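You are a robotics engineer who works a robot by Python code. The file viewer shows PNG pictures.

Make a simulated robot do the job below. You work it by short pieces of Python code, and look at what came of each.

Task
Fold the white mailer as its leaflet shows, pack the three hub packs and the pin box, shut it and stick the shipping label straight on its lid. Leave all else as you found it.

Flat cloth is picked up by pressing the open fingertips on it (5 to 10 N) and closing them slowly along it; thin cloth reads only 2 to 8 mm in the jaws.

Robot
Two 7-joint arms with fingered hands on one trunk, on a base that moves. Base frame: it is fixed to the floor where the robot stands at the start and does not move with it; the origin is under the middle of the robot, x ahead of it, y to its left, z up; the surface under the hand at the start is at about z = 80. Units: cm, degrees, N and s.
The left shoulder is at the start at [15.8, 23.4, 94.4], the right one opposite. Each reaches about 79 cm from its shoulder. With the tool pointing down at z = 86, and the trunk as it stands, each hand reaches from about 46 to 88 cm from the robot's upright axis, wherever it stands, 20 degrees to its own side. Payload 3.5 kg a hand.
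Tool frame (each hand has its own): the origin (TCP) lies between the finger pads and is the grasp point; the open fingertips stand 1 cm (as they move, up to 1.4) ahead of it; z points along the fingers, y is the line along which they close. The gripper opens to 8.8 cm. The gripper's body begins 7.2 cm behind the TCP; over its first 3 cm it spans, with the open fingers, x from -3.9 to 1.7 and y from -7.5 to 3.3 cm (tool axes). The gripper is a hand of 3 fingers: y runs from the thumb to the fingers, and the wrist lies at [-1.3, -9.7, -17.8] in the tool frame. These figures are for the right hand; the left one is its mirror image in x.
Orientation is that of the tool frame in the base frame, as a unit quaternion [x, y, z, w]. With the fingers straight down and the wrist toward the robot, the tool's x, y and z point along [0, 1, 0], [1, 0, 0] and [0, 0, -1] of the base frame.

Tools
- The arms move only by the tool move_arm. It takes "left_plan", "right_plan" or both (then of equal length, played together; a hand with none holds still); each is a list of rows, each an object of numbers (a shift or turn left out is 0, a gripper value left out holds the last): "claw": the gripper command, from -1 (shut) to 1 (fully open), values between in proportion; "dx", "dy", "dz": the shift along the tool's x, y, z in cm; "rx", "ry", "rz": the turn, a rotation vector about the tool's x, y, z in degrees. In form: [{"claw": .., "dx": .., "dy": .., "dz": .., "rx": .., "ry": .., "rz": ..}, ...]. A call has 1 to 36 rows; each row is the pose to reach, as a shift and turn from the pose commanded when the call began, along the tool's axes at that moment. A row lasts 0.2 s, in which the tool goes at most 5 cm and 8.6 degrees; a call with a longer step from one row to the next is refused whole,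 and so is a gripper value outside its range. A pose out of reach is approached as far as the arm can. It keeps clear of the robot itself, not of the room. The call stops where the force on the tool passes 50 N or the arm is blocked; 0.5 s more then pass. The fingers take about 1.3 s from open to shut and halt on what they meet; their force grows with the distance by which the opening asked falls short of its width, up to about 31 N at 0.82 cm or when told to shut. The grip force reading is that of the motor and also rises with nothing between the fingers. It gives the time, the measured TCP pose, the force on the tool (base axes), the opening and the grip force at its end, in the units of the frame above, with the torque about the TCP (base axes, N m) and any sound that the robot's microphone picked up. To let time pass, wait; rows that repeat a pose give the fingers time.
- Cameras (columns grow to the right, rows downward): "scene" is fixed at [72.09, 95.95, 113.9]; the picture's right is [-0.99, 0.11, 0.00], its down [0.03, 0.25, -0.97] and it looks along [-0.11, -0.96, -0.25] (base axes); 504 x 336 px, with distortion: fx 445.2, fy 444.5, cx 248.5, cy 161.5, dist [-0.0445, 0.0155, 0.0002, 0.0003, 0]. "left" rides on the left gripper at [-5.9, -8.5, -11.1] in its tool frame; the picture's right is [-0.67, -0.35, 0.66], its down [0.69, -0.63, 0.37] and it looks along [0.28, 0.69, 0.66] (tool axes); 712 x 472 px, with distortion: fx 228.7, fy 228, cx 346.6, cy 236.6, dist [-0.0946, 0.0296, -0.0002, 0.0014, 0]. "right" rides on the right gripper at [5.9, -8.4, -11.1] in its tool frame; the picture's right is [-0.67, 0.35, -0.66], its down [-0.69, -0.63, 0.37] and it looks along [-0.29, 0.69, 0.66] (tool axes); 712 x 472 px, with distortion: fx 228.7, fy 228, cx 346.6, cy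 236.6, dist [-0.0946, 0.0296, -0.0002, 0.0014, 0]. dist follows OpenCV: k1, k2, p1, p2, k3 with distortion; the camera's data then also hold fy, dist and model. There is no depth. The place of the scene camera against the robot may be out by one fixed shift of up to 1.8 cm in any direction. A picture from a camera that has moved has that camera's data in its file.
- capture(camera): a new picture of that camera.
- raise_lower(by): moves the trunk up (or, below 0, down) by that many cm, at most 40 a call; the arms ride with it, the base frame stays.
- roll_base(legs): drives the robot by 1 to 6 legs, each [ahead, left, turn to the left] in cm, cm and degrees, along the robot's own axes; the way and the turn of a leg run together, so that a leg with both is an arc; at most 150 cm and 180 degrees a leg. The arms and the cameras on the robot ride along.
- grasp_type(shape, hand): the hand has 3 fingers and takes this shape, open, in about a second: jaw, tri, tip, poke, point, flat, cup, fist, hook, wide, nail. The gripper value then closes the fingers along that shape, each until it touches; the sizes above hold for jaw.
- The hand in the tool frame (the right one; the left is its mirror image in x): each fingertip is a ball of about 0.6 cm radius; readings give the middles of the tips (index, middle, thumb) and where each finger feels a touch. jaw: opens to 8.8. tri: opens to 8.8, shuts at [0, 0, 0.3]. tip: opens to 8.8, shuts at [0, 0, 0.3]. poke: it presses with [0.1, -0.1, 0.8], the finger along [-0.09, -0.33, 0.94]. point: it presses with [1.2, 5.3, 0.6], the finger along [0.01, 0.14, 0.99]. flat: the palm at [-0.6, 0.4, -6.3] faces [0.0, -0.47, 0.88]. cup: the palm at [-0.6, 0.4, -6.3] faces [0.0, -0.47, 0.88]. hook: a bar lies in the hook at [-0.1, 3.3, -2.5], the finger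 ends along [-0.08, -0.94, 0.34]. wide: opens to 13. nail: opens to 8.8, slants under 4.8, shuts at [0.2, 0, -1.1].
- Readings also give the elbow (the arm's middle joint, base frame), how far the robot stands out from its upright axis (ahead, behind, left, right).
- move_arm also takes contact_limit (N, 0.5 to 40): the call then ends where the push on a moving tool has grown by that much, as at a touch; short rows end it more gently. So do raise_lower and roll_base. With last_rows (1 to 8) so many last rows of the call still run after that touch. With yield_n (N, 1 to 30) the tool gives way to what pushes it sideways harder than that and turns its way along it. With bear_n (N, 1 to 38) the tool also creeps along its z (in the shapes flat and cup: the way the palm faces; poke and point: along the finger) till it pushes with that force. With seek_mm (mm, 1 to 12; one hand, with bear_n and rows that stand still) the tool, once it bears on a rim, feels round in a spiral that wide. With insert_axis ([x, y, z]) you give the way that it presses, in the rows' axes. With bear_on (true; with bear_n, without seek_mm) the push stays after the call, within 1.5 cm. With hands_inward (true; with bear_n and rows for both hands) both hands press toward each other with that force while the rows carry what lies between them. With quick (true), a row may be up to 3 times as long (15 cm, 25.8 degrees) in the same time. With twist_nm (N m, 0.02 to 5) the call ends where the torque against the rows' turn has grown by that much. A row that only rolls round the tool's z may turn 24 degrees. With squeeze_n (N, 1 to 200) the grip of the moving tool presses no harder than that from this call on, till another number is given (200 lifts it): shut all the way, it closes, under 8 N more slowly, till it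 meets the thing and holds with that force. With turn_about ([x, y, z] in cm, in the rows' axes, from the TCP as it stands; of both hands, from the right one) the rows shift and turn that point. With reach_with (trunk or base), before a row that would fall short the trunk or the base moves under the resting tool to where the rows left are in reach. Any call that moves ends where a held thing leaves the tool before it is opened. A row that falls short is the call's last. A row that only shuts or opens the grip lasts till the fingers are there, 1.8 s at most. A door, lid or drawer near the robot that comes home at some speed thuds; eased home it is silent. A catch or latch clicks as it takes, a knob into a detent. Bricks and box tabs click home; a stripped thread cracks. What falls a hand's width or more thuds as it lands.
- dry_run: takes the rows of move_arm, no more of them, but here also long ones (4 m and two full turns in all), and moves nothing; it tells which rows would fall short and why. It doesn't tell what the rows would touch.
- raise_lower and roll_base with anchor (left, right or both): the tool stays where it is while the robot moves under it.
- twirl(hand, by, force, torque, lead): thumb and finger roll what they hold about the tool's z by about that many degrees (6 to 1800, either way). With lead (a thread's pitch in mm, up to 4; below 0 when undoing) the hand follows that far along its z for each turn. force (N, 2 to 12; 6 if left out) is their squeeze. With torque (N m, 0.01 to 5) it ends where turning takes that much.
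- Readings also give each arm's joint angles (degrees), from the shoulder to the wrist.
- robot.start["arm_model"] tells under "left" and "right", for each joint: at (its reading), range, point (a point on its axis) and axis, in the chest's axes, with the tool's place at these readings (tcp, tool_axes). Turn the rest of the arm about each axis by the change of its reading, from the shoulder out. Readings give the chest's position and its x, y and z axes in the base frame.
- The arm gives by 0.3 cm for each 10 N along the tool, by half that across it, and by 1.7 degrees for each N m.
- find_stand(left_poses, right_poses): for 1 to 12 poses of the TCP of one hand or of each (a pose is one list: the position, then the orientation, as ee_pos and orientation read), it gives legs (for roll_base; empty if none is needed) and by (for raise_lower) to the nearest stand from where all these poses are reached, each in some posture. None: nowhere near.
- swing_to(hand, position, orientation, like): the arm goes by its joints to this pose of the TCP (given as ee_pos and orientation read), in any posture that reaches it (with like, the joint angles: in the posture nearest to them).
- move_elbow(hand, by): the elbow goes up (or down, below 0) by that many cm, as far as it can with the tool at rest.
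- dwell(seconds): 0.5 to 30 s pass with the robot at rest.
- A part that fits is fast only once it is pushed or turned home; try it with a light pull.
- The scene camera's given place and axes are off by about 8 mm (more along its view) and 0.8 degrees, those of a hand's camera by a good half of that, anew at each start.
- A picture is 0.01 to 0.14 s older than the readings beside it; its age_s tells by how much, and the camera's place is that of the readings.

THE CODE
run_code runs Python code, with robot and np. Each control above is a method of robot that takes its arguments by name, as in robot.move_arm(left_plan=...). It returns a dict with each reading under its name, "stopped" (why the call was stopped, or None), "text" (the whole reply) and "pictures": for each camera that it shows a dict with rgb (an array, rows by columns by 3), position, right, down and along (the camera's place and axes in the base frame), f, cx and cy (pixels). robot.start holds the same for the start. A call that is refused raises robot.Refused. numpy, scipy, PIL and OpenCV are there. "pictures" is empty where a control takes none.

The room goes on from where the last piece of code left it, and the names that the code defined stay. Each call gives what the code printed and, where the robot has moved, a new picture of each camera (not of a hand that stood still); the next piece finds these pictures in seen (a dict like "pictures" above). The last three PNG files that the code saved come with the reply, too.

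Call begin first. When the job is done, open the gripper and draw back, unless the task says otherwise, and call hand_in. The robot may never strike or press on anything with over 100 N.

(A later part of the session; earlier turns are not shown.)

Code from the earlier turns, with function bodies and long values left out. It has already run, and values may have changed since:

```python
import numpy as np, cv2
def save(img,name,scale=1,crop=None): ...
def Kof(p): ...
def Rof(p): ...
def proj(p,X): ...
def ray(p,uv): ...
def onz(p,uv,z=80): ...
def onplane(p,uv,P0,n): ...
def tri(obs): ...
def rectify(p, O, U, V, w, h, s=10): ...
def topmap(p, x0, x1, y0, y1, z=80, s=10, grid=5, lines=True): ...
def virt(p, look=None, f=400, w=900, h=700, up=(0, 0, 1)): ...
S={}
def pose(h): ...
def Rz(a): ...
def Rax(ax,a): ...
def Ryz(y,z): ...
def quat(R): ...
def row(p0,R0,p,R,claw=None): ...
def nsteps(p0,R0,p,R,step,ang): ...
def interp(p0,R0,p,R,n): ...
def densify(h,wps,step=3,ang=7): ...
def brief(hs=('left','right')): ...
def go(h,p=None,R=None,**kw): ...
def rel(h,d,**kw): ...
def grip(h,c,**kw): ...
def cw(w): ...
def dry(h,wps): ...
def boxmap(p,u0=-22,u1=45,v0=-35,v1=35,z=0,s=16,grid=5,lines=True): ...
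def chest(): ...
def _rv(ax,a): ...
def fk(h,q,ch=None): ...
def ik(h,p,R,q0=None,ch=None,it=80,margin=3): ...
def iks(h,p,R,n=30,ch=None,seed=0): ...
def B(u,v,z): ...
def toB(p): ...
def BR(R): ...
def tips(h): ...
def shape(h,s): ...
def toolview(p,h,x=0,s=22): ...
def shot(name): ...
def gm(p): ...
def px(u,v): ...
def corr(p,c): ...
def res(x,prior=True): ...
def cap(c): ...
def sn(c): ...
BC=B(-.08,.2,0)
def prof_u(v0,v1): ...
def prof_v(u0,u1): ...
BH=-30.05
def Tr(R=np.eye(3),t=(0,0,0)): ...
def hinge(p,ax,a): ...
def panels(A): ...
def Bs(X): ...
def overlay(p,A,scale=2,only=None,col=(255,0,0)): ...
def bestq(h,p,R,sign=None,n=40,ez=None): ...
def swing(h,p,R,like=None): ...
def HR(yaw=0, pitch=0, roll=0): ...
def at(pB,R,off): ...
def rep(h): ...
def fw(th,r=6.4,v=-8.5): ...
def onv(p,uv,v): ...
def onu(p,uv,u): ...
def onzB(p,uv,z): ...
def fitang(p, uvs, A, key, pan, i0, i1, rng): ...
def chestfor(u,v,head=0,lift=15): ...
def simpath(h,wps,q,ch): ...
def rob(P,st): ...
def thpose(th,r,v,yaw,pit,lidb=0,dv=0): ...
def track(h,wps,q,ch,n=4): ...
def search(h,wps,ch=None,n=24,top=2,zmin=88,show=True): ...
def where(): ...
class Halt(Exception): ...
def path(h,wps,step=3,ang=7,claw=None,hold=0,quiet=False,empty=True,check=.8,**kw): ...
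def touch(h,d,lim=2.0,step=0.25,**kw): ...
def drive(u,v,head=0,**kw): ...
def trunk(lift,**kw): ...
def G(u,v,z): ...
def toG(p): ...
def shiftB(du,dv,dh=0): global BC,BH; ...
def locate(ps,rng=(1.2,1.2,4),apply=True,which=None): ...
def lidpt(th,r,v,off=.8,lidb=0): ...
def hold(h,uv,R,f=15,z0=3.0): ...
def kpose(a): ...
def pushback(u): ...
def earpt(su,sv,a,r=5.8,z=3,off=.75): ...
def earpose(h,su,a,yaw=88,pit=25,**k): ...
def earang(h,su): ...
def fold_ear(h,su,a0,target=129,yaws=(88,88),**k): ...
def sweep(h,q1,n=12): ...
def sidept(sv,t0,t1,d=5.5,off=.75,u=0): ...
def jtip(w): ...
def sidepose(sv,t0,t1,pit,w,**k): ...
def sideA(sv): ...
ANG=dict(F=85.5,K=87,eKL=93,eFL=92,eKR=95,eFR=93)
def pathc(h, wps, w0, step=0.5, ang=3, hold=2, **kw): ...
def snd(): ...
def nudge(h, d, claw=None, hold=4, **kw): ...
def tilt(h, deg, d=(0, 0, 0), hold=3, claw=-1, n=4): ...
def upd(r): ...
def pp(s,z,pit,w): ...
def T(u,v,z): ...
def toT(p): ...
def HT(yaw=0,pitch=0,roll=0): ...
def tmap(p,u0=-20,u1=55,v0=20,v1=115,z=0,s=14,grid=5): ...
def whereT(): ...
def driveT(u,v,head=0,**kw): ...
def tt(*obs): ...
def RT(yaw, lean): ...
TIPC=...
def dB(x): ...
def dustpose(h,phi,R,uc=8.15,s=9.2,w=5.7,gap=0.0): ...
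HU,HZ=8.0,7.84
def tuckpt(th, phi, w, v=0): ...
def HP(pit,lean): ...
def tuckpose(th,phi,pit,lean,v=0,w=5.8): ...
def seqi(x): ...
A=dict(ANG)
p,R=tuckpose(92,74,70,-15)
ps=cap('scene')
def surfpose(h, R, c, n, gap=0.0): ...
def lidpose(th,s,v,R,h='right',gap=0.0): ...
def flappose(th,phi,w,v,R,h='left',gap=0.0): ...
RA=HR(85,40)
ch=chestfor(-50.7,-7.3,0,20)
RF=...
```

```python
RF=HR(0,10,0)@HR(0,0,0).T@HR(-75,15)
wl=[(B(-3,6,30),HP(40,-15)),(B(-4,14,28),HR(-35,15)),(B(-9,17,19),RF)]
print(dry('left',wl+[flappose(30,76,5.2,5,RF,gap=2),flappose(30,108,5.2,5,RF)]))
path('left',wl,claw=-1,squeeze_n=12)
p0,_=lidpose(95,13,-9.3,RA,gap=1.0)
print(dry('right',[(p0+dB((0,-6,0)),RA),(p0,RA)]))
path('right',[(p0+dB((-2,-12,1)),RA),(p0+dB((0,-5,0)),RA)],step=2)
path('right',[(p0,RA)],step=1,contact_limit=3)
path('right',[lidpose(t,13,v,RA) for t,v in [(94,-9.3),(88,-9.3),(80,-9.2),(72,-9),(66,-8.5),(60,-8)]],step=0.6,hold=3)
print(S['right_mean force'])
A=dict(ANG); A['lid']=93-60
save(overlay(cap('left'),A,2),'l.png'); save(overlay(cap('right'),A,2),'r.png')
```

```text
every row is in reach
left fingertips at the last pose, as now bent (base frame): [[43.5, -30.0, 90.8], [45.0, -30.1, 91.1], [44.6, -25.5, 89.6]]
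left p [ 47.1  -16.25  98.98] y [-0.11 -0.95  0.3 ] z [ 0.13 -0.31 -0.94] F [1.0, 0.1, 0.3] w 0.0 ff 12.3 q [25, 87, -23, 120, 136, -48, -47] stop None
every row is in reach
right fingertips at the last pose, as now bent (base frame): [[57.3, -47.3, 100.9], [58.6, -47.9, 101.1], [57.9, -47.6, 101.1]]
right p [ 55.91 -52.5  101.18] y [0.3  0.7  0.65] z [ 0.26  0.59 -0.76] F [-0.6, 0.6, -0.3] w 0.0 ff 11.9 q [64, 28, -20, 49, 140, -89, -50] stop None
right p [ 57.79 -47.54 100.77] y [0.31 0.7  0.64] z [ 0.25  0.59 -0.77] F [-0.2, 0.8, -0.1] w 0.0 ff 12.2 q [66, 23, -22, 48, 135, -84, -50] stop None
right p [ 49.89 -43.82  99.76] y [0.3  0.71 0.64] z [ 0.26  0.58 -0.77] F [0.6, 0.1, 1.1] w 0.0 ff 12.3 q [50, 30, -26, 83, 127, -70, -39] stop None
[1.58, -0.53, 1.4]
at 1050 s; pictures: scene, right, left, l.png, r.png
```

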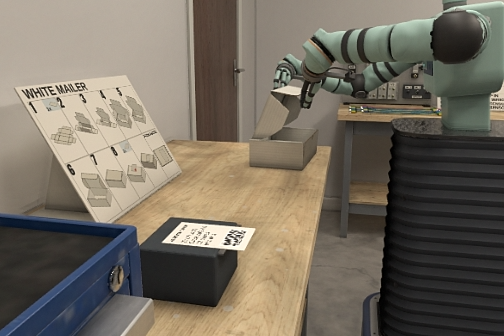

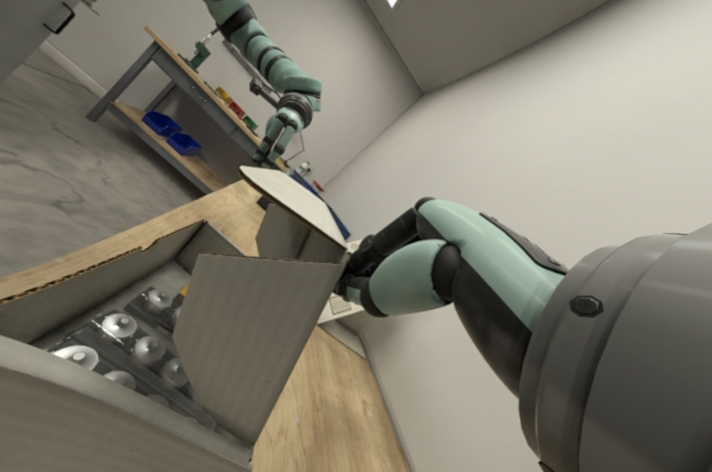

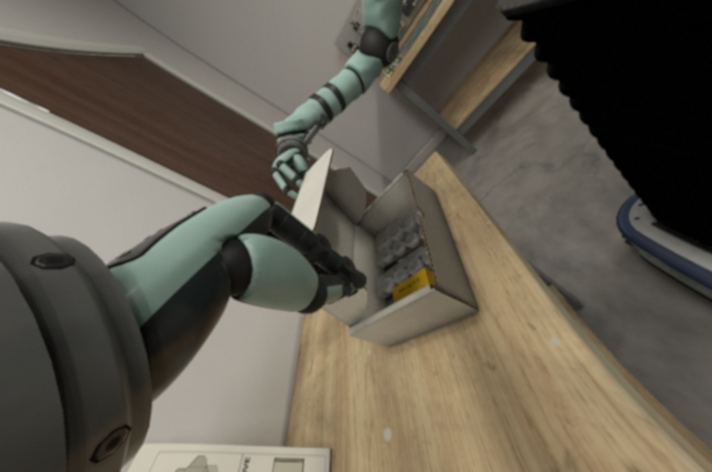

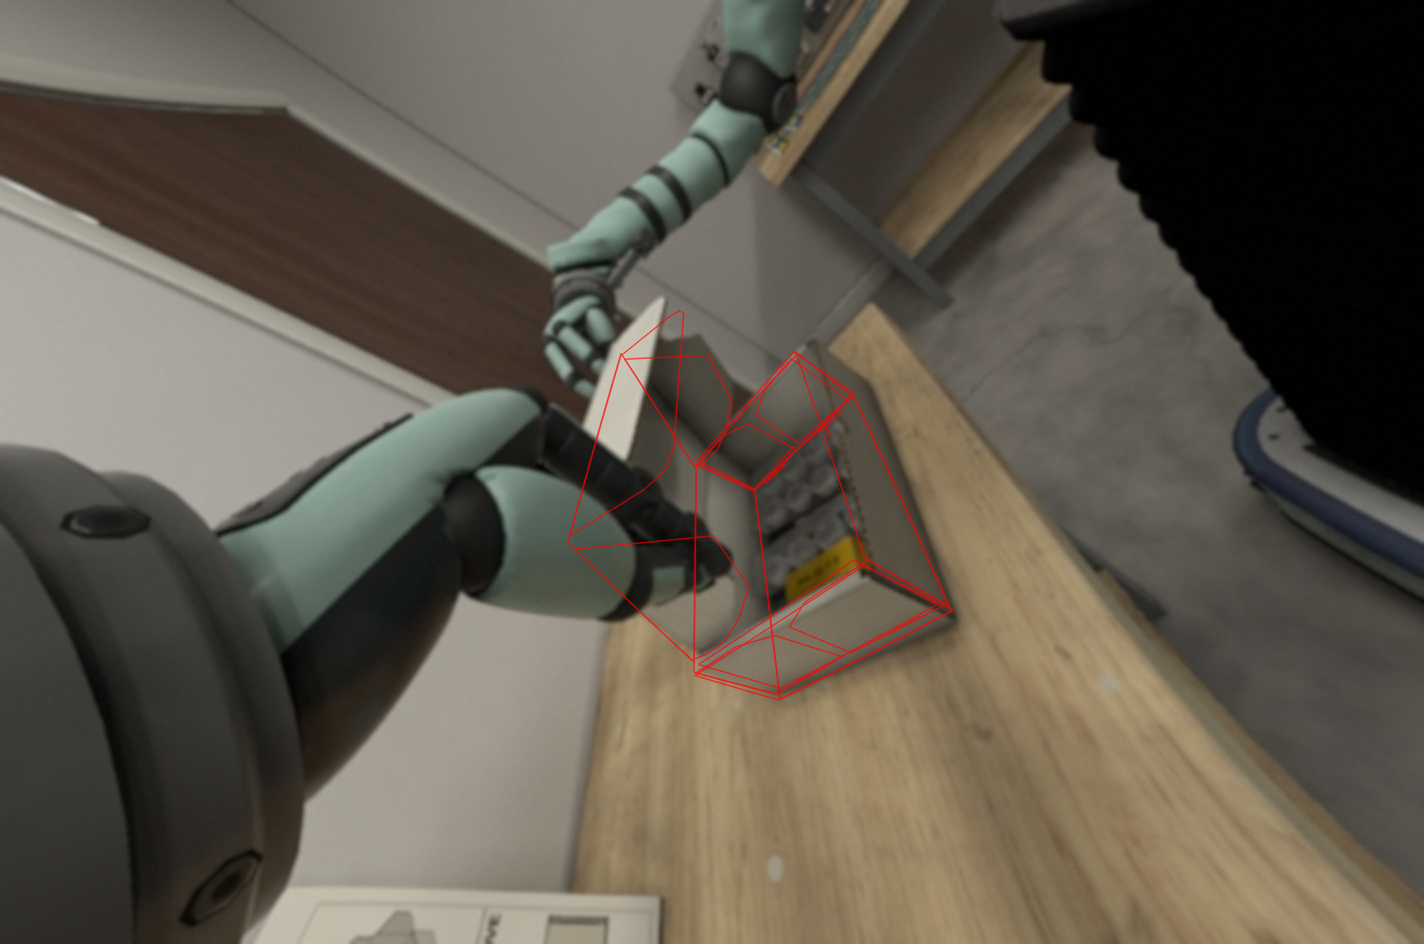

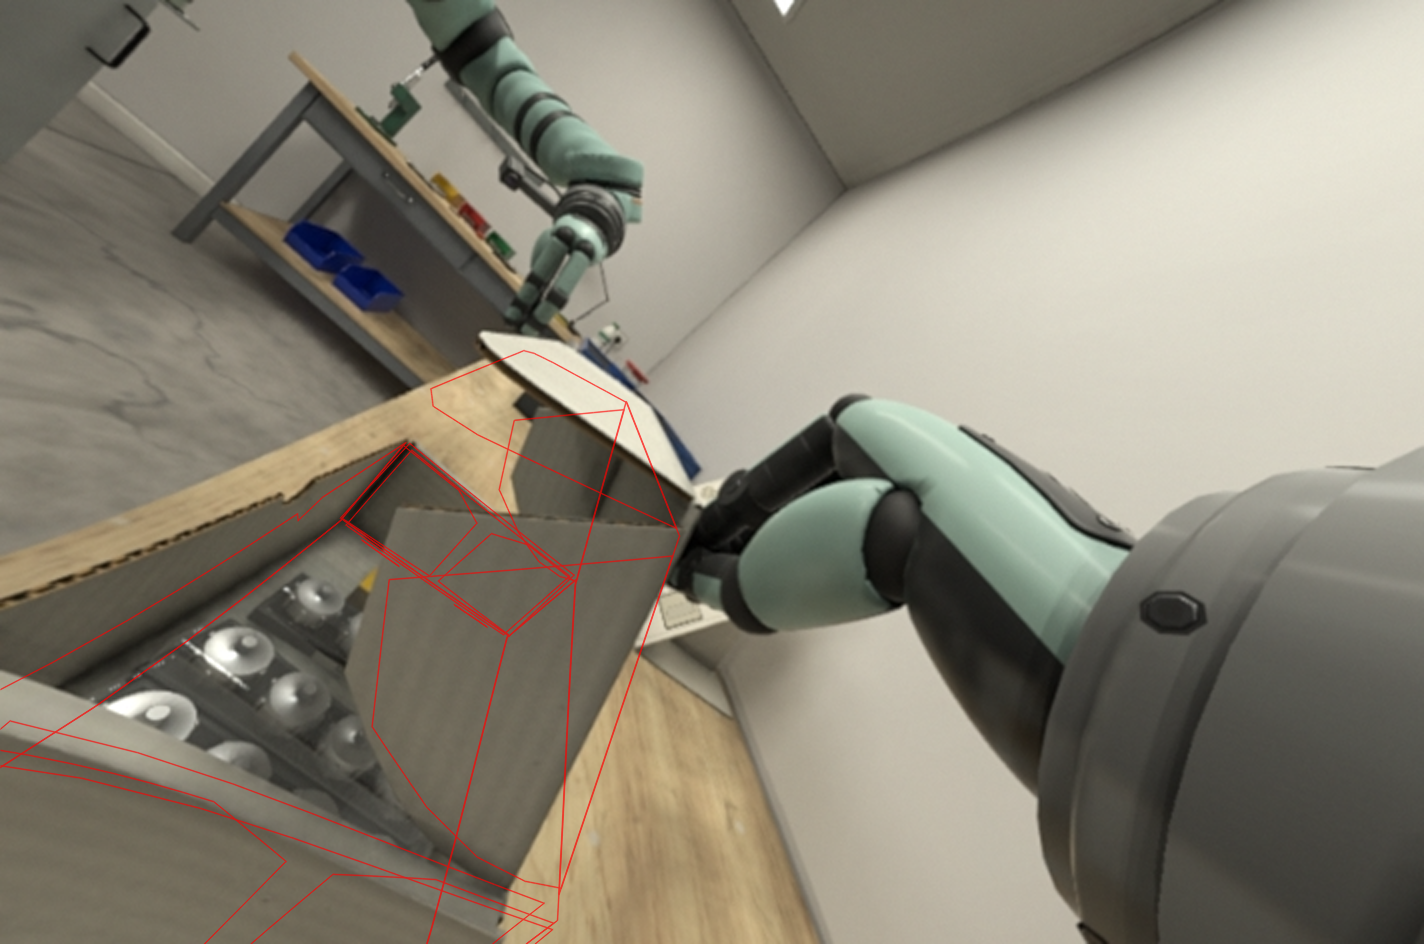

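```python
from scipy.optimize import least_squares
def kp(name,th=0,phi=90):
    sg=1 if name[-1]=='L' else -1; n=name[:-1]
    t=np.radians(th); a=np.radians(th-phi)
    if n=='fb': return np.array([-7.7,sg*11.85,0])
    if n=='bb': return np.array([7.7,sg*11.85,0])
    if n=='ft': return np.array([-7.85,sg*11.7,7.9])
    if n=='bt': return np.array([7.7,sg*11.8,7.9])
    if n=='h': return np.array([HU,sg*10.67,HZ])
    if n=='c': return np.array([HU-14.97*np.cos(t),sg*10.5,HZ+14.97*np.sin(t)])
    if n=='d': return np.array([HU-11.8*np.cos(t)-6.87*np.sin(t),sg*10.1,HZ+11.8*np.sin(t)-6.87*np.cos(t)])
    if n=='t': return np.array([HU-14.97*np.cos(t)-6.85*np.cos(a),sg*9.65,HZ+14.97*np.sin(t)+6.85*np.sin(a)])
def fitbox(obs,th0,phi0,apply=True):
    def res(x):
        c,s=np.cos(np.radians(x[2])),np.sin(np.radians(x[2])); r=[]
        for pic,name,uv in obs:
            q=kp(name,x[3],x[4]); P=B(x[0]+c*q[0]-s*q[1],x[1]+s*q[0]+c*q[1],q[2])
            d=np.linalg.norm(P-pic['position'])
            r+=list((np.array(proj(pic,P)).ravel()-(np.array(uv)/2-0.25))*d/228/1.3)
        return np.array(r+[(x[3]-th0)*0.002,(x[4]-phi0)*0.002])
    o=least_squares(res,[0,0,0,th0,phi0],loss='soft_l1',f_scale=0.2)
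    print('fit',o.x.round(2),'res',np.abs(res(o.x)[:-2]).reshape(-1,2).max(1).round(2))
    if apply:
        shiftB(*o.x[:3]); ANG.update(lid=93-o.x[3],tuck=o.x[4])
    return o.x
pl=cap('left'); pr=cap('right')
x=fitbox([(pl,'ftL',(868,570)),(pl,'fbL',(956,622)),(pl,'bbL',(783,692)),(pl,'btL',(701,671)),(pl,'ftR',(815,342)),(pl,'tR',(665,299)),(pl,'dR',(699,336)),
 (pr,'btR',(497,935)),(pr,'ftL',(411,441)),(pr,'cR',(690,500)),(pr,'tR',(482,340)),(pr,'dR',(397,508))],65,78)
save(overlay(pl,ANG,2),'l.png'); save(overlay(pr,ANG,2),'r.png'); print(BC,BH)
```

```text
fit [-1.1   0.1  -4.99 67.52 77.54] res [0.17 0.16 0.21 0.3  0.33 0.12 0.16 0.12 0.1  0.12 0.24 0.08]
[ 48.94001969 -34.67450123  80.        ] -23.584263616355237
at 1053 s; pictures: l.png, r.png
```

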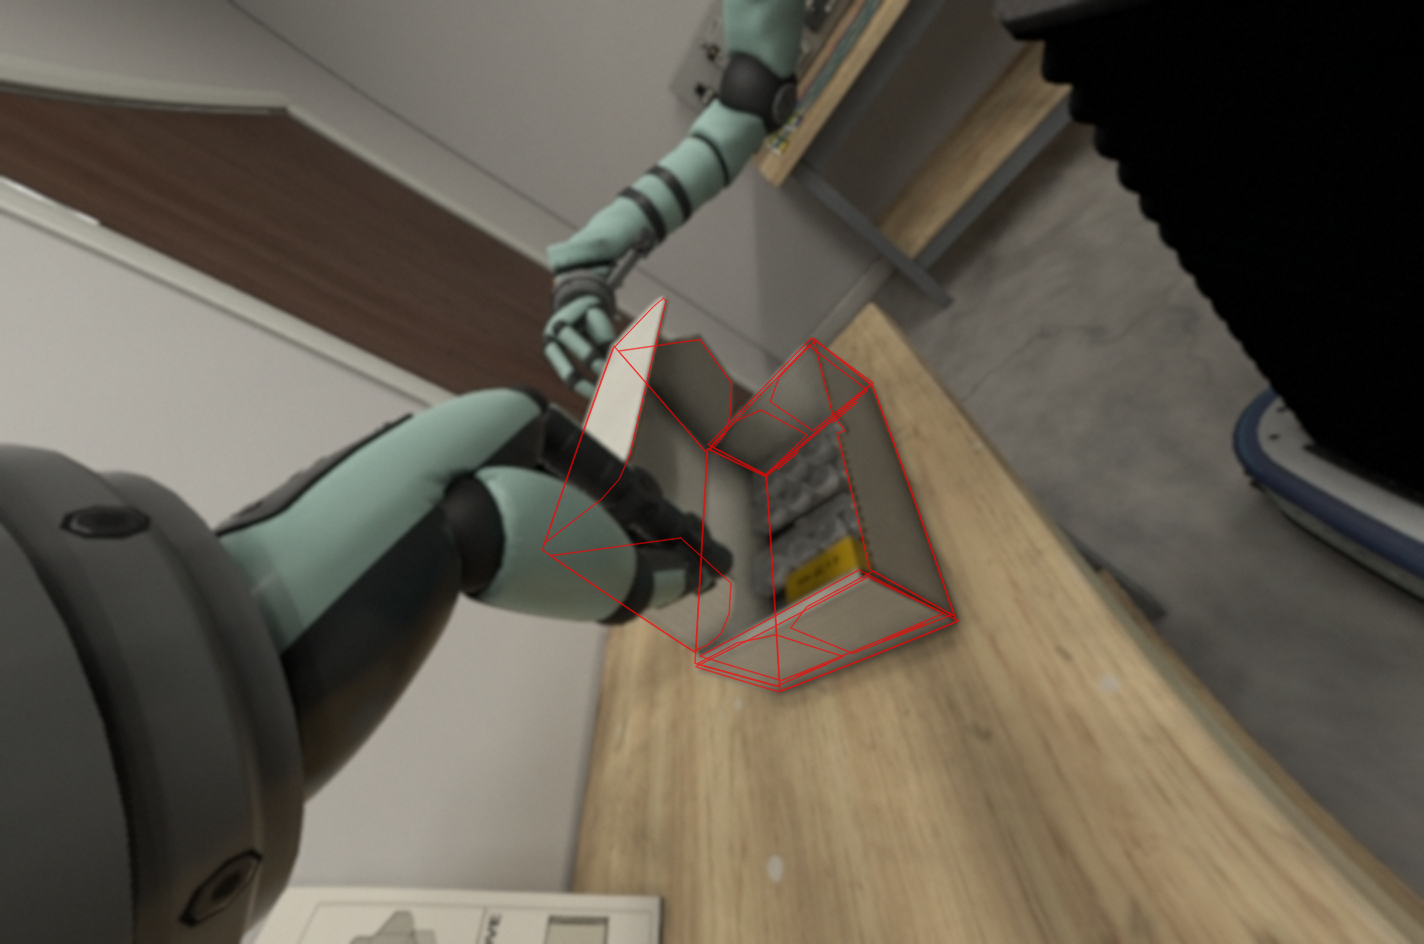

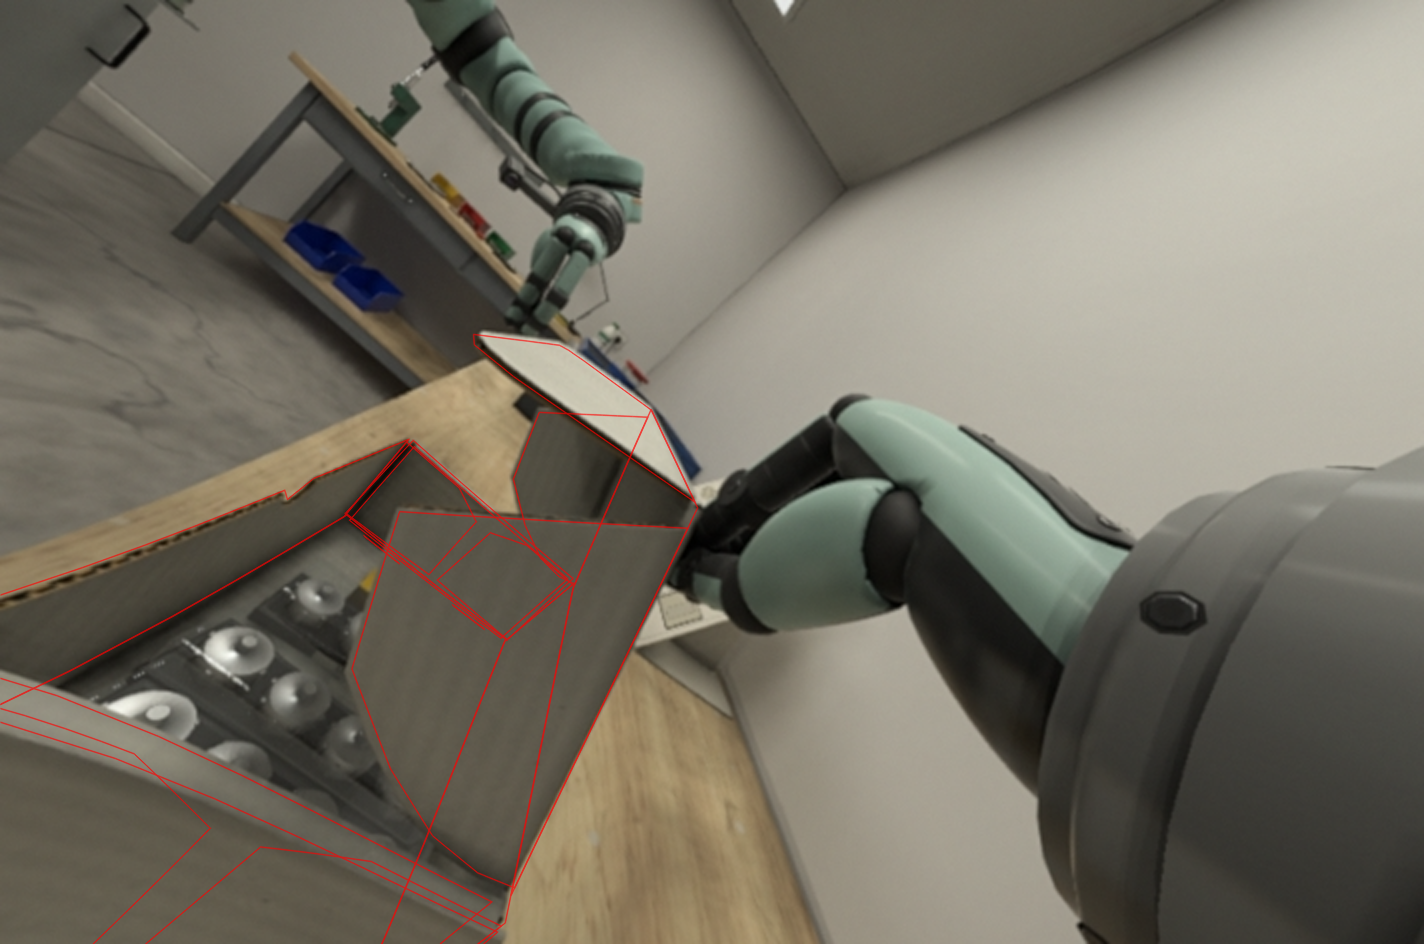

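```python
print(where())
def pins(th,phi,s=12.0,w=5.0,v=0.0,gf=0.0,gt=0.0):
    t=np.radians(th); a=np.radians(th-phi)
    F=np.array([HU-s*np.cos(t),HZ+s*np.sin(t)])+(0.62+gf)*np.array([np.sin(t),np.cos(t)])
    Tm=np.array([HU-14.97*np.cos(t)-w*np.cos(a),HZ+14.97*np.sin(t)+w*np.sin(a)])+(0.62+gt)*np.array([np.sin(a),np.cos(a)])
    d=F-Tm; pit=np.degrees(np.arctan2(d[1],d[0])); wd=np.linalg.norm(d)-1.25
    R=HR(0,pit,0); m=(F+Tm)/2
    return B(m[0],v,m[1])-R[:,2]*0.28,R,wd,pit
for a in [(30,78),(30,92),(30,106),(22,104)]:
    q=pins(*a); print(a,toB(q[0]).round(2),round(q[2],2),round(q[3],1))
RK=HR(70,30)
for lift,su,sv in [(20,-50.5,0),(16,-50.5,0),(16,-51.5,3)]:
    ch=chestfor(su,sv,0,lift); print(lift,su,sv)
    search('left',[pins(30,78,gf=1,gt=1)[:2],pins(30,106)[:2],pins(22,104)[:2],(B(-6,0,9.5),HR(0,20))],ch=ch,n=8,top=2)
    search('right',[lidpose(60,13,-6,HR(80,40)),lidpose(30,12,-7,HR(80,40)),(B(9.5,-3,13),RK),(B(9.3,-3,6.5),RK)],ch=ch,n=8,top=2)
```

```text
[-48.83 -11.68   4.98]
(30, 78) [-5.52 -0.   13.46] 5.84 19.4
(30, 92) [-5.11 -0.   13.03] 5.34 28.8
(30, 106) [-4.6   0.   12.72] 4.76 38.7
(22, 104) [-5.24 -0.   10.94] 4.85 45.2
20 -50.5 0
  cost 0.41 [28, -1, -39, 117, 14, -117, 78] [28, 15, -61, 112, -22, -94, 100] [26, 6, -46, 114, 8, -107, 83] elbow [-33.  20.  11.] [-34.  24.  10.]
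  cost 0.34 [74, 57, -80, 86, -12, 40, 69] [79, 42, -89, 67, -12, 31, 77] [71, 36, -86, 58, -14, 34, 69] elbow [-21. -42.  36.] [-18. -33.  30.]
  cost 0.52 [44, 35, -23, 85, 128, -68, -41] [52, 26, -30, 67, 111, -60, -41] [49, 21, -28, 57, 113, -59, -54] elbow [-25. -37.  20.] [-22. -30.  19.]
16 -50.5 0
  cost 1.26 [69, 26, -63, 125, 70, -145, 142] [68, 26, -87, 122, 32, -143, 151] [67, 28, -72, 123, 57, -136, 142] elbow [-16.  29.  21.] [-17.  29.  20.]
  cost 0.95 [108, 61, -119, 95, 32, 45, 38] [106, 46, -121, 79, 41, 33, 44] [96, 42, -118, 74, 41, 34, 38] elbow [-19. -40.  43.] [-14. -33.  35.]
  cost 0.50 [49, 41, -22, 94, 127, -65, -32] [57, 33, -31, 79, 109, -59, -29] [52, 29, -31, 73, 109, -57, -40] elbow [-22. -39.  17.] [-21. -33.  15.]
16 -51.5 3
  cost 0.72 [52, 7, -48, 118, 45, -143, 113] [56, 19, -75, 116, 12, -128, 128] [52, 13, -57, 116, 38, -133, 117] elbow [-23.  25.  12.] [-23.  28.  12.]
  cost 0.95 [107, 64, -118, 92, 25, 50, 41] [104, 48, -121, 77, 33, 37, 48] [95, 44, -118, 71, 34, 38, 41] elbow [-20. -38.  42.] [-15. -31.  35.]
  cost 0.59 [49, 43, -21, 91, 133, -69, -35] [57, 35, -30, 76, 115, -61, -33] [52, 31, -29, 70, 114, -60, -43] elbow [-24. -37.  18.] [-22. -31.  16.]
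at 1053 s; pictures: none, as the robot has not moved
```

```python
drive(-50.5,0,0,anchor='right')
print(where(),toB(pose('right')[0]),toB(pose('left')[0]))
RA=HR(85,40)
p,R=pose('right'); TIPC['right']=(tips('right')-p)@R
print(toB(lidpose(67,12.5,-7.5,RA)[0]))
path('right',[lidpose(t,s,v,RA) for t,s,v in [(65,12.4,-7.2),(60,12.3,-6.8),(55,12.2,-6.4),(50,12.1,-6),(45,12,-5.6)]],step=0.5,ang=1.5,hold=3)
print(S['right_mean force'])
go('left',B(-4,22,18),HR(-80,20))
A=dict(ANG); A['lid']=93-45
save(overlay(cap('left'),A,2),'l.png'); save(overlay(cap('right'),A,2),'r.png')
```

```text
base [-50.49   0.06  -0.32] None
[-50.49   0.06  -0.32] [ 4.46761813 -8.33414575 19.74      ] [-8.45783927 24.14752063 18.9       ]
[ 4.29742101 -7.62028731 19.90217605]
right p [ 47.11 -40.    97.04] y [0.37 0.67 0.64] z [ 0.3   0.57 -0.77] F [1.5, -1.4, 0.7] w 0.0 ff 5.1 q [42, 34, -22, 88, 130, -73, -42] stop None
[0.61, -1.15, 1.61]
left p [ 53.89 -12.82  97.98] y [-0.23 -0.91  0.34] z [-0.08 -0.33 -0.94] F [-0.7, -0.9, 0.1] w 0.0 ff 12.1 q [41, 73, -33, 103, 143, -66, -42] stop None
at 1068 s; pictures: scene, right, left, l.png, r.png
```

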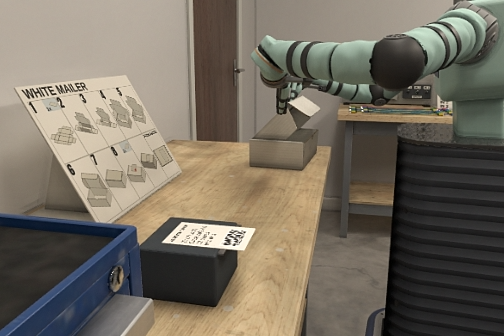

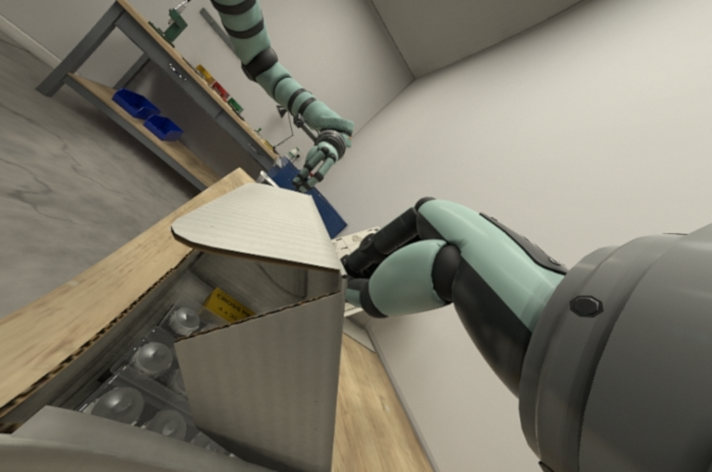

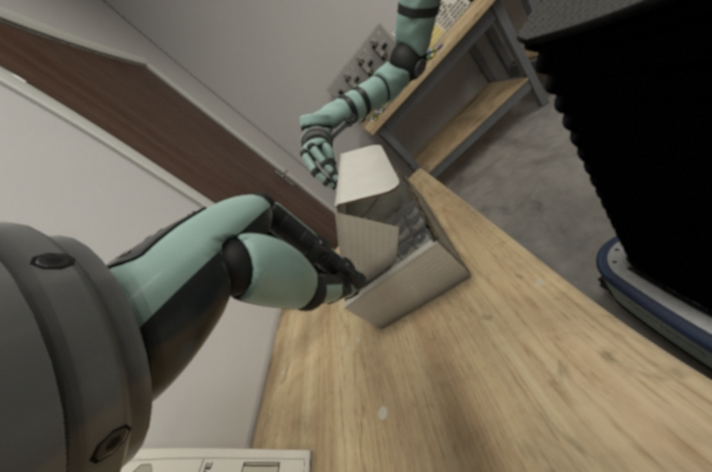

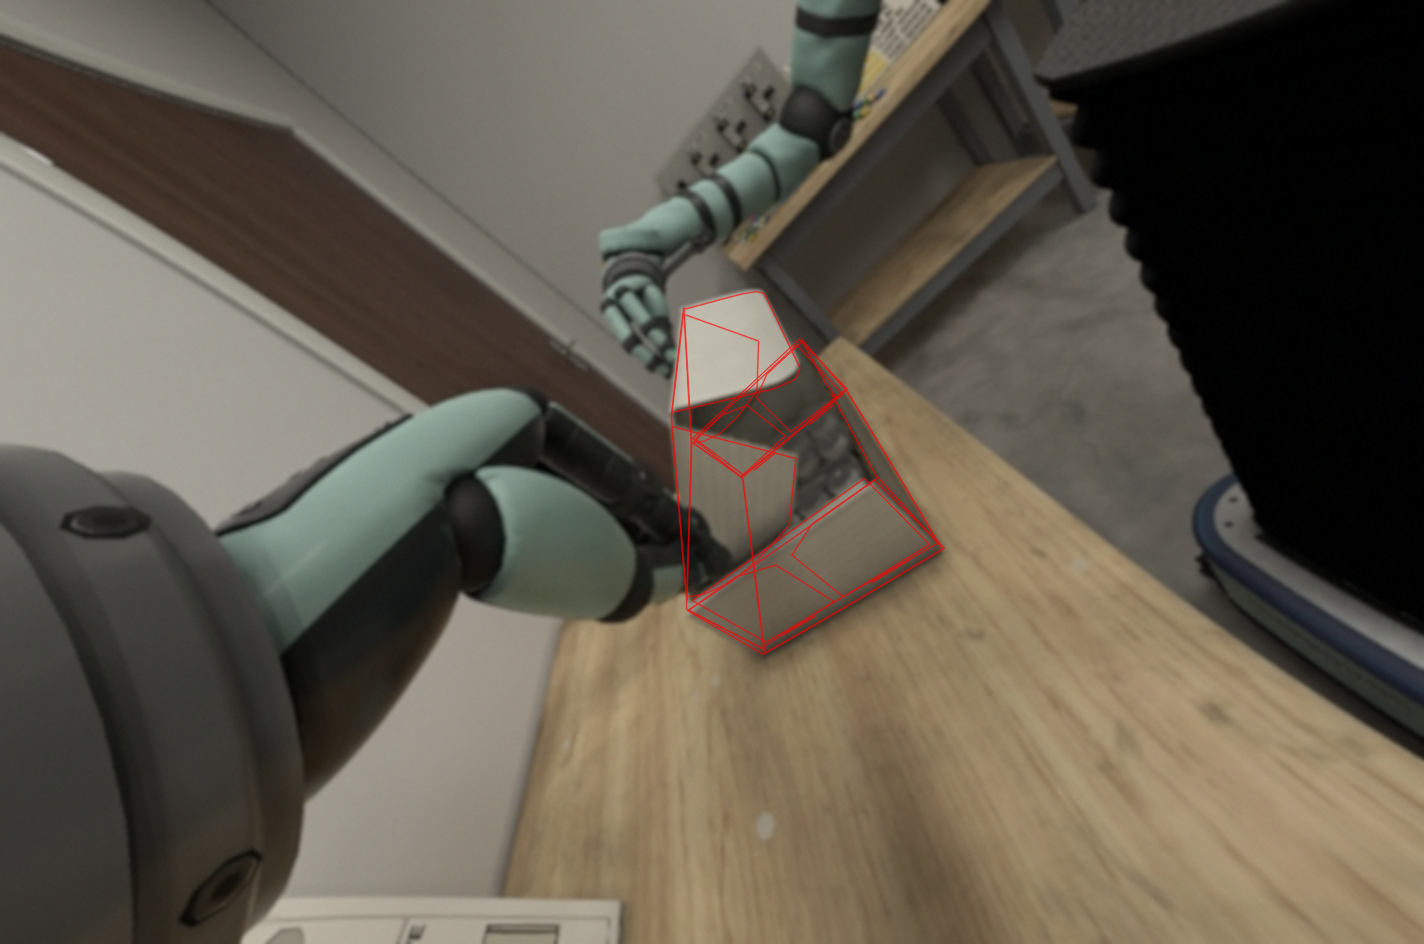

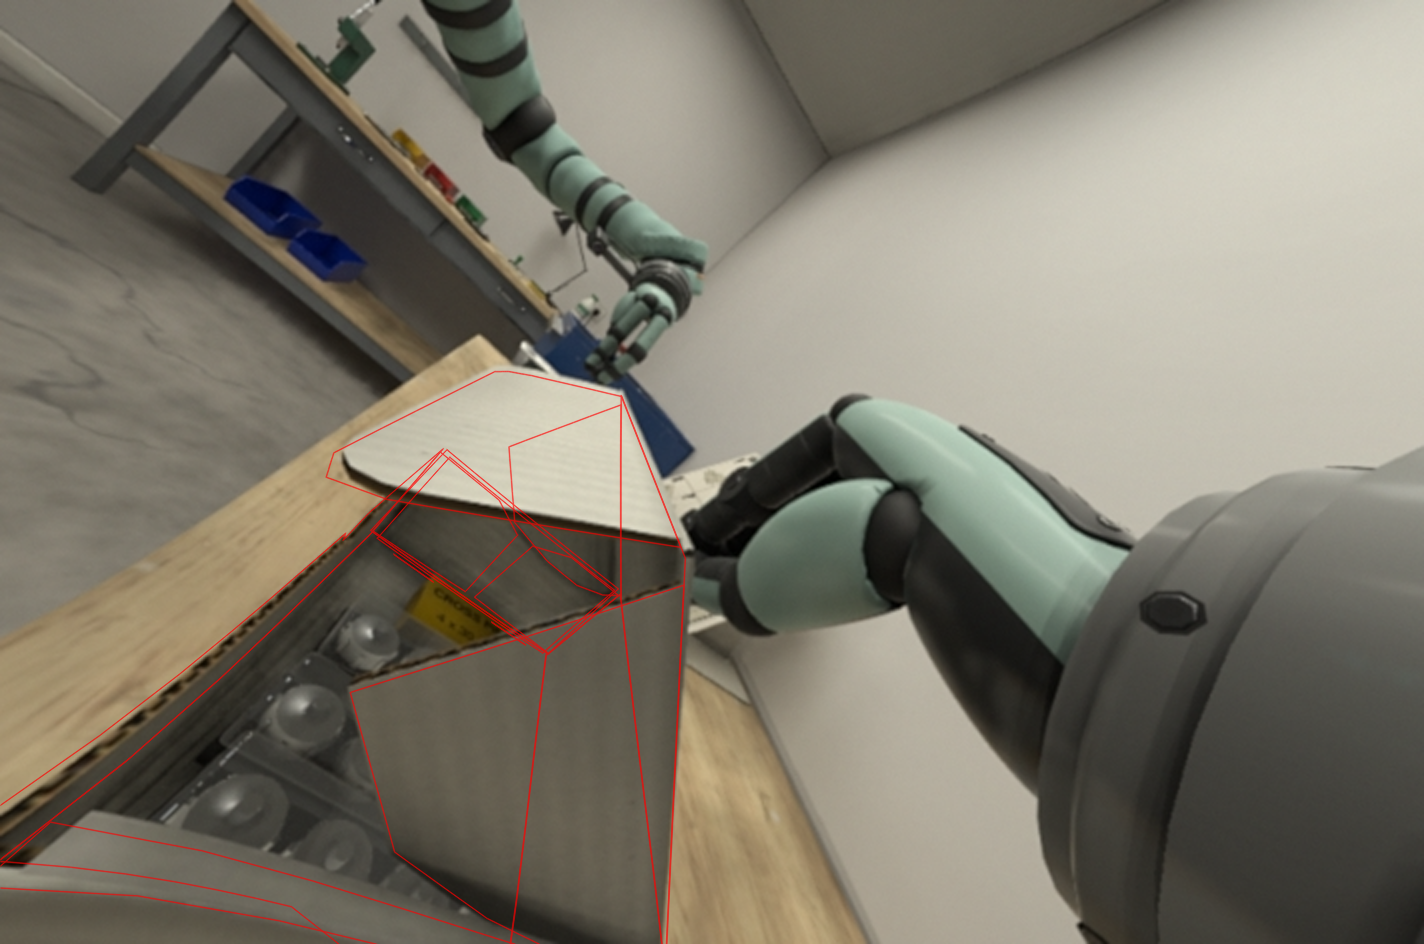

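```python
path('right',[lidpose(t,s,v,RA) for t,s,v in [(41,11.9,-5.6),(36,11.8,-5.6),(31,11.7,-5.6)]],step=0.5,ang=1.5,hold=3)
print(S['right_mean force'])
VB=2.5
p,R,wd,pit=pins(31,78,v=VB,gf=0.5,gt=0.8); print(toB(p),wd,pit)
wl=[(B(-7,14,24),HR(-40,15)),(p-R[:,2]*7,R)]
print(dry('left',wl+[(p,R),pins(31,106,v=VB)[:2],pins(22,104,v=VB)[:2]]))
path('left',wl,claw=cw(wd))
path('left',[(p,R)],step=0.7,contact_limit=3)
print(toB(np.array(S['left_elbow'])), [toB(t).round(2) for t in tips('left')])
A=dict(ANG); A['lid']=93-31
save(overlay(cap('left'),A,2),'l.png'); save(overlay(cap('right'),A,2),'r.png')
```

```text
right p [ 45.51 -39.51  95.13] y [0.36 0.67 0.64] z [ 0.31  0.56 -0.76] F [1.2, -0.3, 1.3] w 0.0 ff 5.0 q [38, 34, -22, 91, 128, -72, -44] stop None
[0.49, 0.02, 1.48]
[-5.57019268  2.5        14.19077796] 6.612002558001521 15.633649174016059
every row is in reach
left fingertips at the last pose, as now bent (base frame): [[45.1, -30.9, 90.9], [46.2, -29.7, 91.0], [45.4, -30.2, 90.9]]
left p [ 43.24 -29.66 100.97] y [ 0.88 -0.39  0.27] z [ 0.25 -0.11 -0.96] F [0.5, 0.3, -0.1] w 6.82 ff 0.1 q [82, 36, -70, 130, 84, -139, 152] stop None
left p [ 44.81 -30.05  94.13] y [ 0.88 -0.39  0.27] z [ 0.24 -0.11 -0.96] F [0.4, -0.2, -0.2] w 6.82 ff 0.0 q [73, 35, -75, 125, 64, -127, 142] stop None
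[-15.99854771  32.67257877  28.82      ] [array([-1.74,  2.06, 14.79]), array([-1.81,  3.45, 14.93]), array([-9.27,  2.56, 12.74])]
at 1082 s; pictures: scene, right, left, l.png, r.png
```

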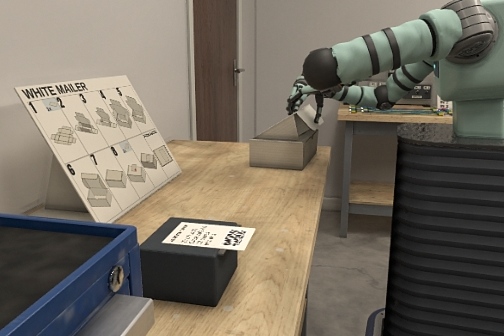

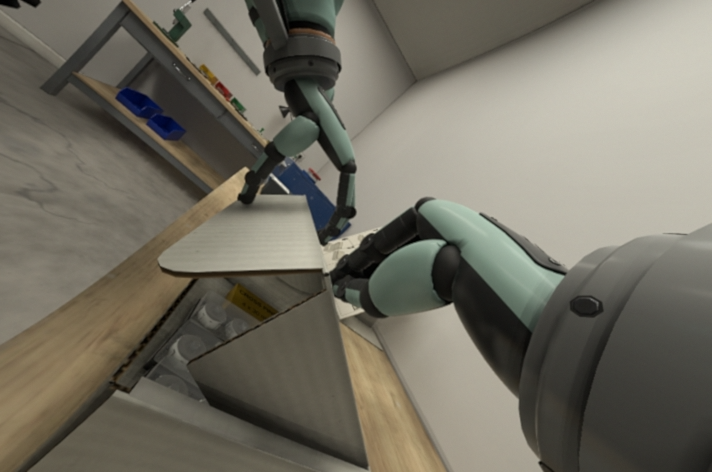

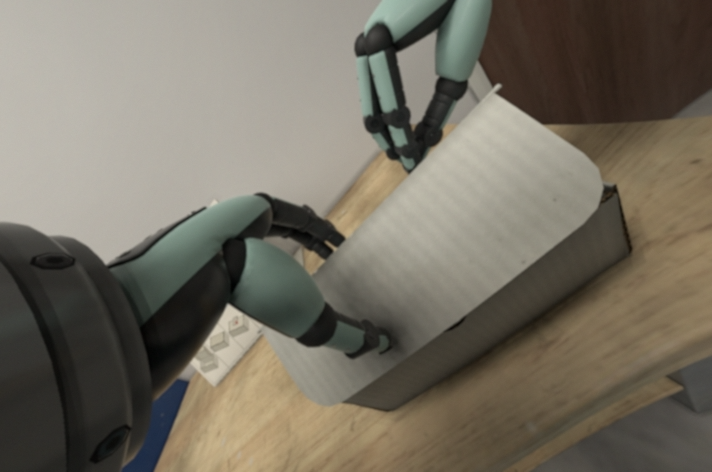

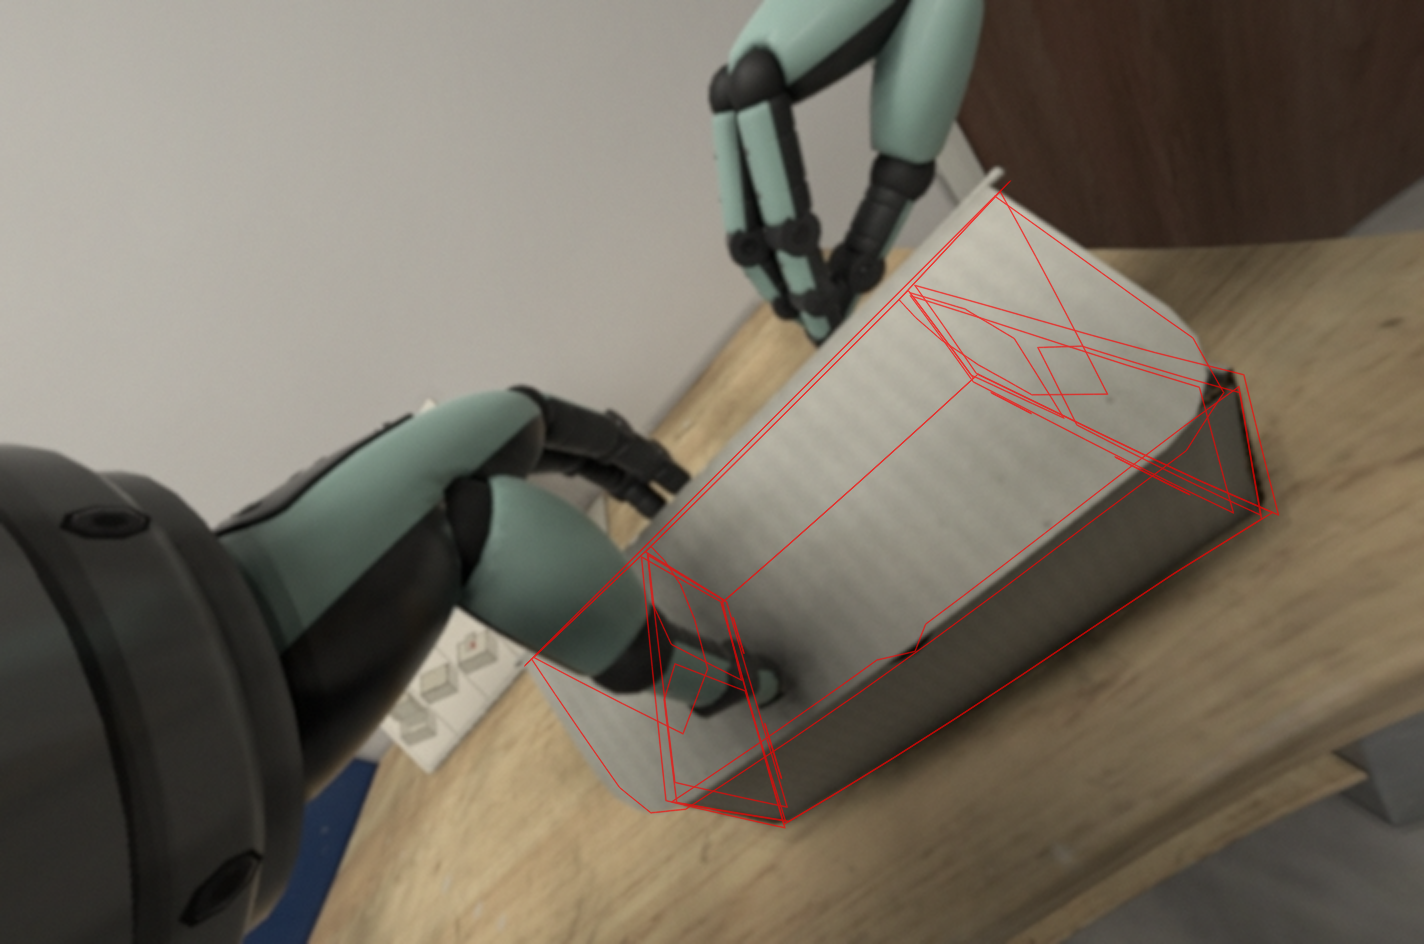

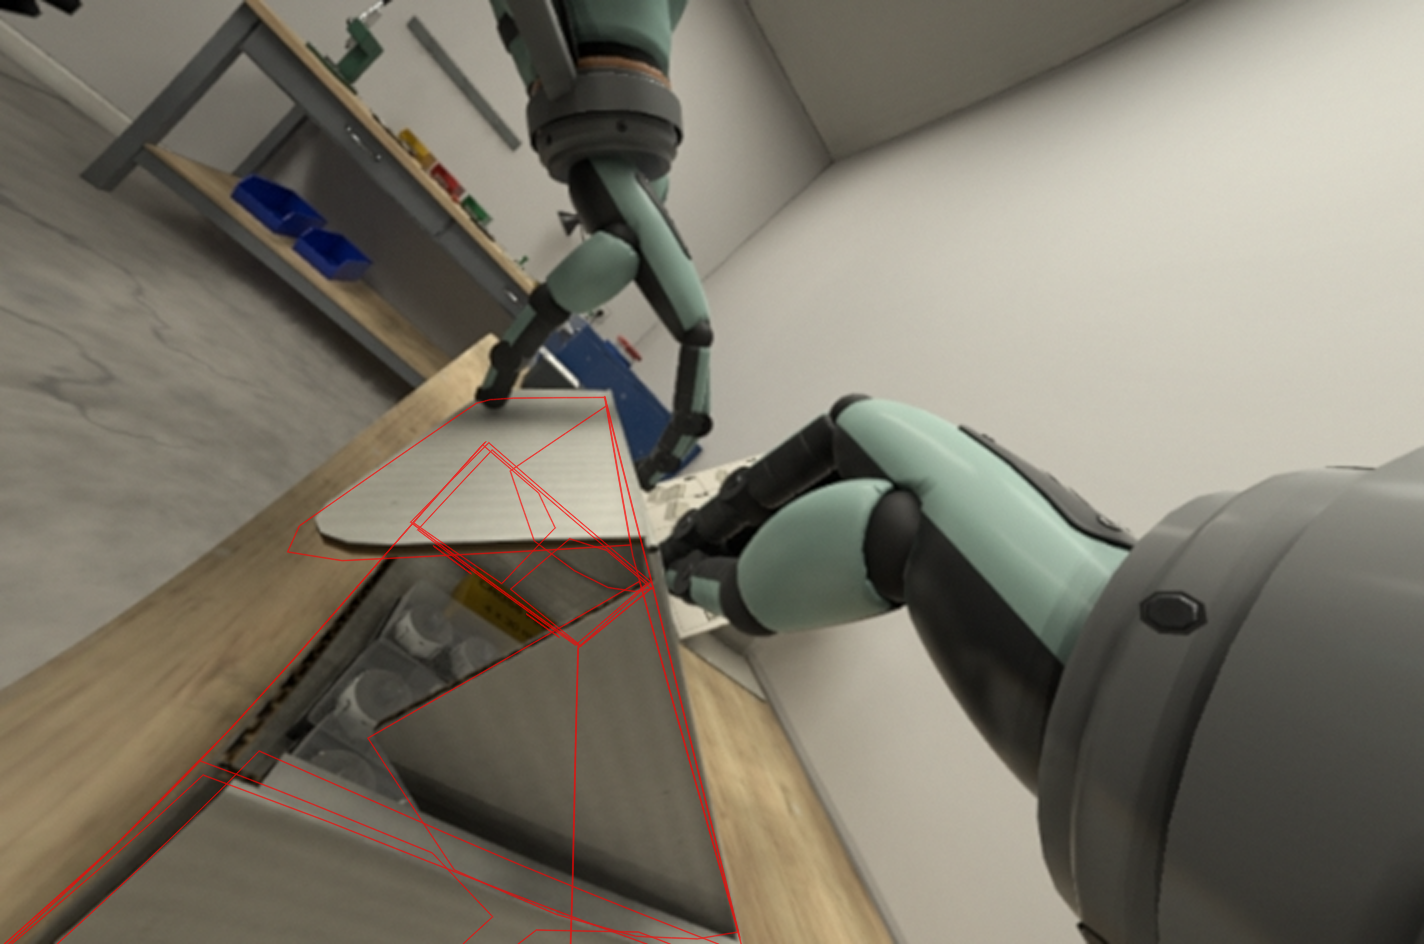

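```python
p,R,wd,pit=pins(30.5,78,v=VB,gt=0.2)
pathc('left',[(p,R,wd)],S['left_width'],step=0.3)
print(S['left_mean force'],[toB(t).round(2) for t in tips('left')])
RK=HR(78,30)
pa,_=lidpose(31,11.7,-6,RA,gap=2.0)
wr=[(pa,RA),(B(6,-5,14),RK),(B(10.6,-1,11),RK),(B(10.4,-0.5,6.6),RK)]
print(dry('right',wr))
path('right',wr,step=1.2,check=1.2)
try: path('right',[(B(9.3,-0.5,6.6),RK)],step=0.15,contact_limit=1.5)
except Halt as e: print('touch')
print(toB(pose('right')[0]),[toB(t).round(2) for t in tips('right')])
A['lid']=93-30.5
save(overlay(cap('left'),A,2),'l.png'); save(overlay(cap('right'),A,2),'r.png')
ps=cap('scene'); save(ps['rgb'][40:190,220:380],'s.png',6)
```

```text
[1.08, 0.0, 0.85] [array([-2.52,  2.01, 14.3 ]), array([-2.28,  3.43, 14.5 ]), array([-8.55,  2.54, 12.55])]
every row is in reach
right fingertips at the last pose, as now bent (base frame): [[58.1, -38.8, 86.3], [59.3, -39.5, 86.3], [58.6, -39.2, 86.6]]
right p [ 58.2  -39.36  86.36] y [0.5  0.71 0.5 ] z [ 0.29  0.41 -0.87] F [-0.5, -0.5, 0.2] w 0.0 ff 12.4 q [57, 17, -26, 47, 118, -70, -58] stop None
right p [ 57.54 -38.56  86.58] y [0.5  0.71 0.5 ] z [ 0.29  0.41 -0.87] F [-0.4, -0.1, -0.2] w 0.0 ff 12.2 q [55, 18, -27, 52, 117, -68, -55] stop None
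[ 9.43622447 -0.12012414  6.58      ] [array([ 9.23, -0.06,  6.35]), array([10.39,  0.17,  6.38]), array([ 9.83, -0.12,  6.62])]
at 1094 s; pictures: scene, right, left, l.png, r.png, s.png
```

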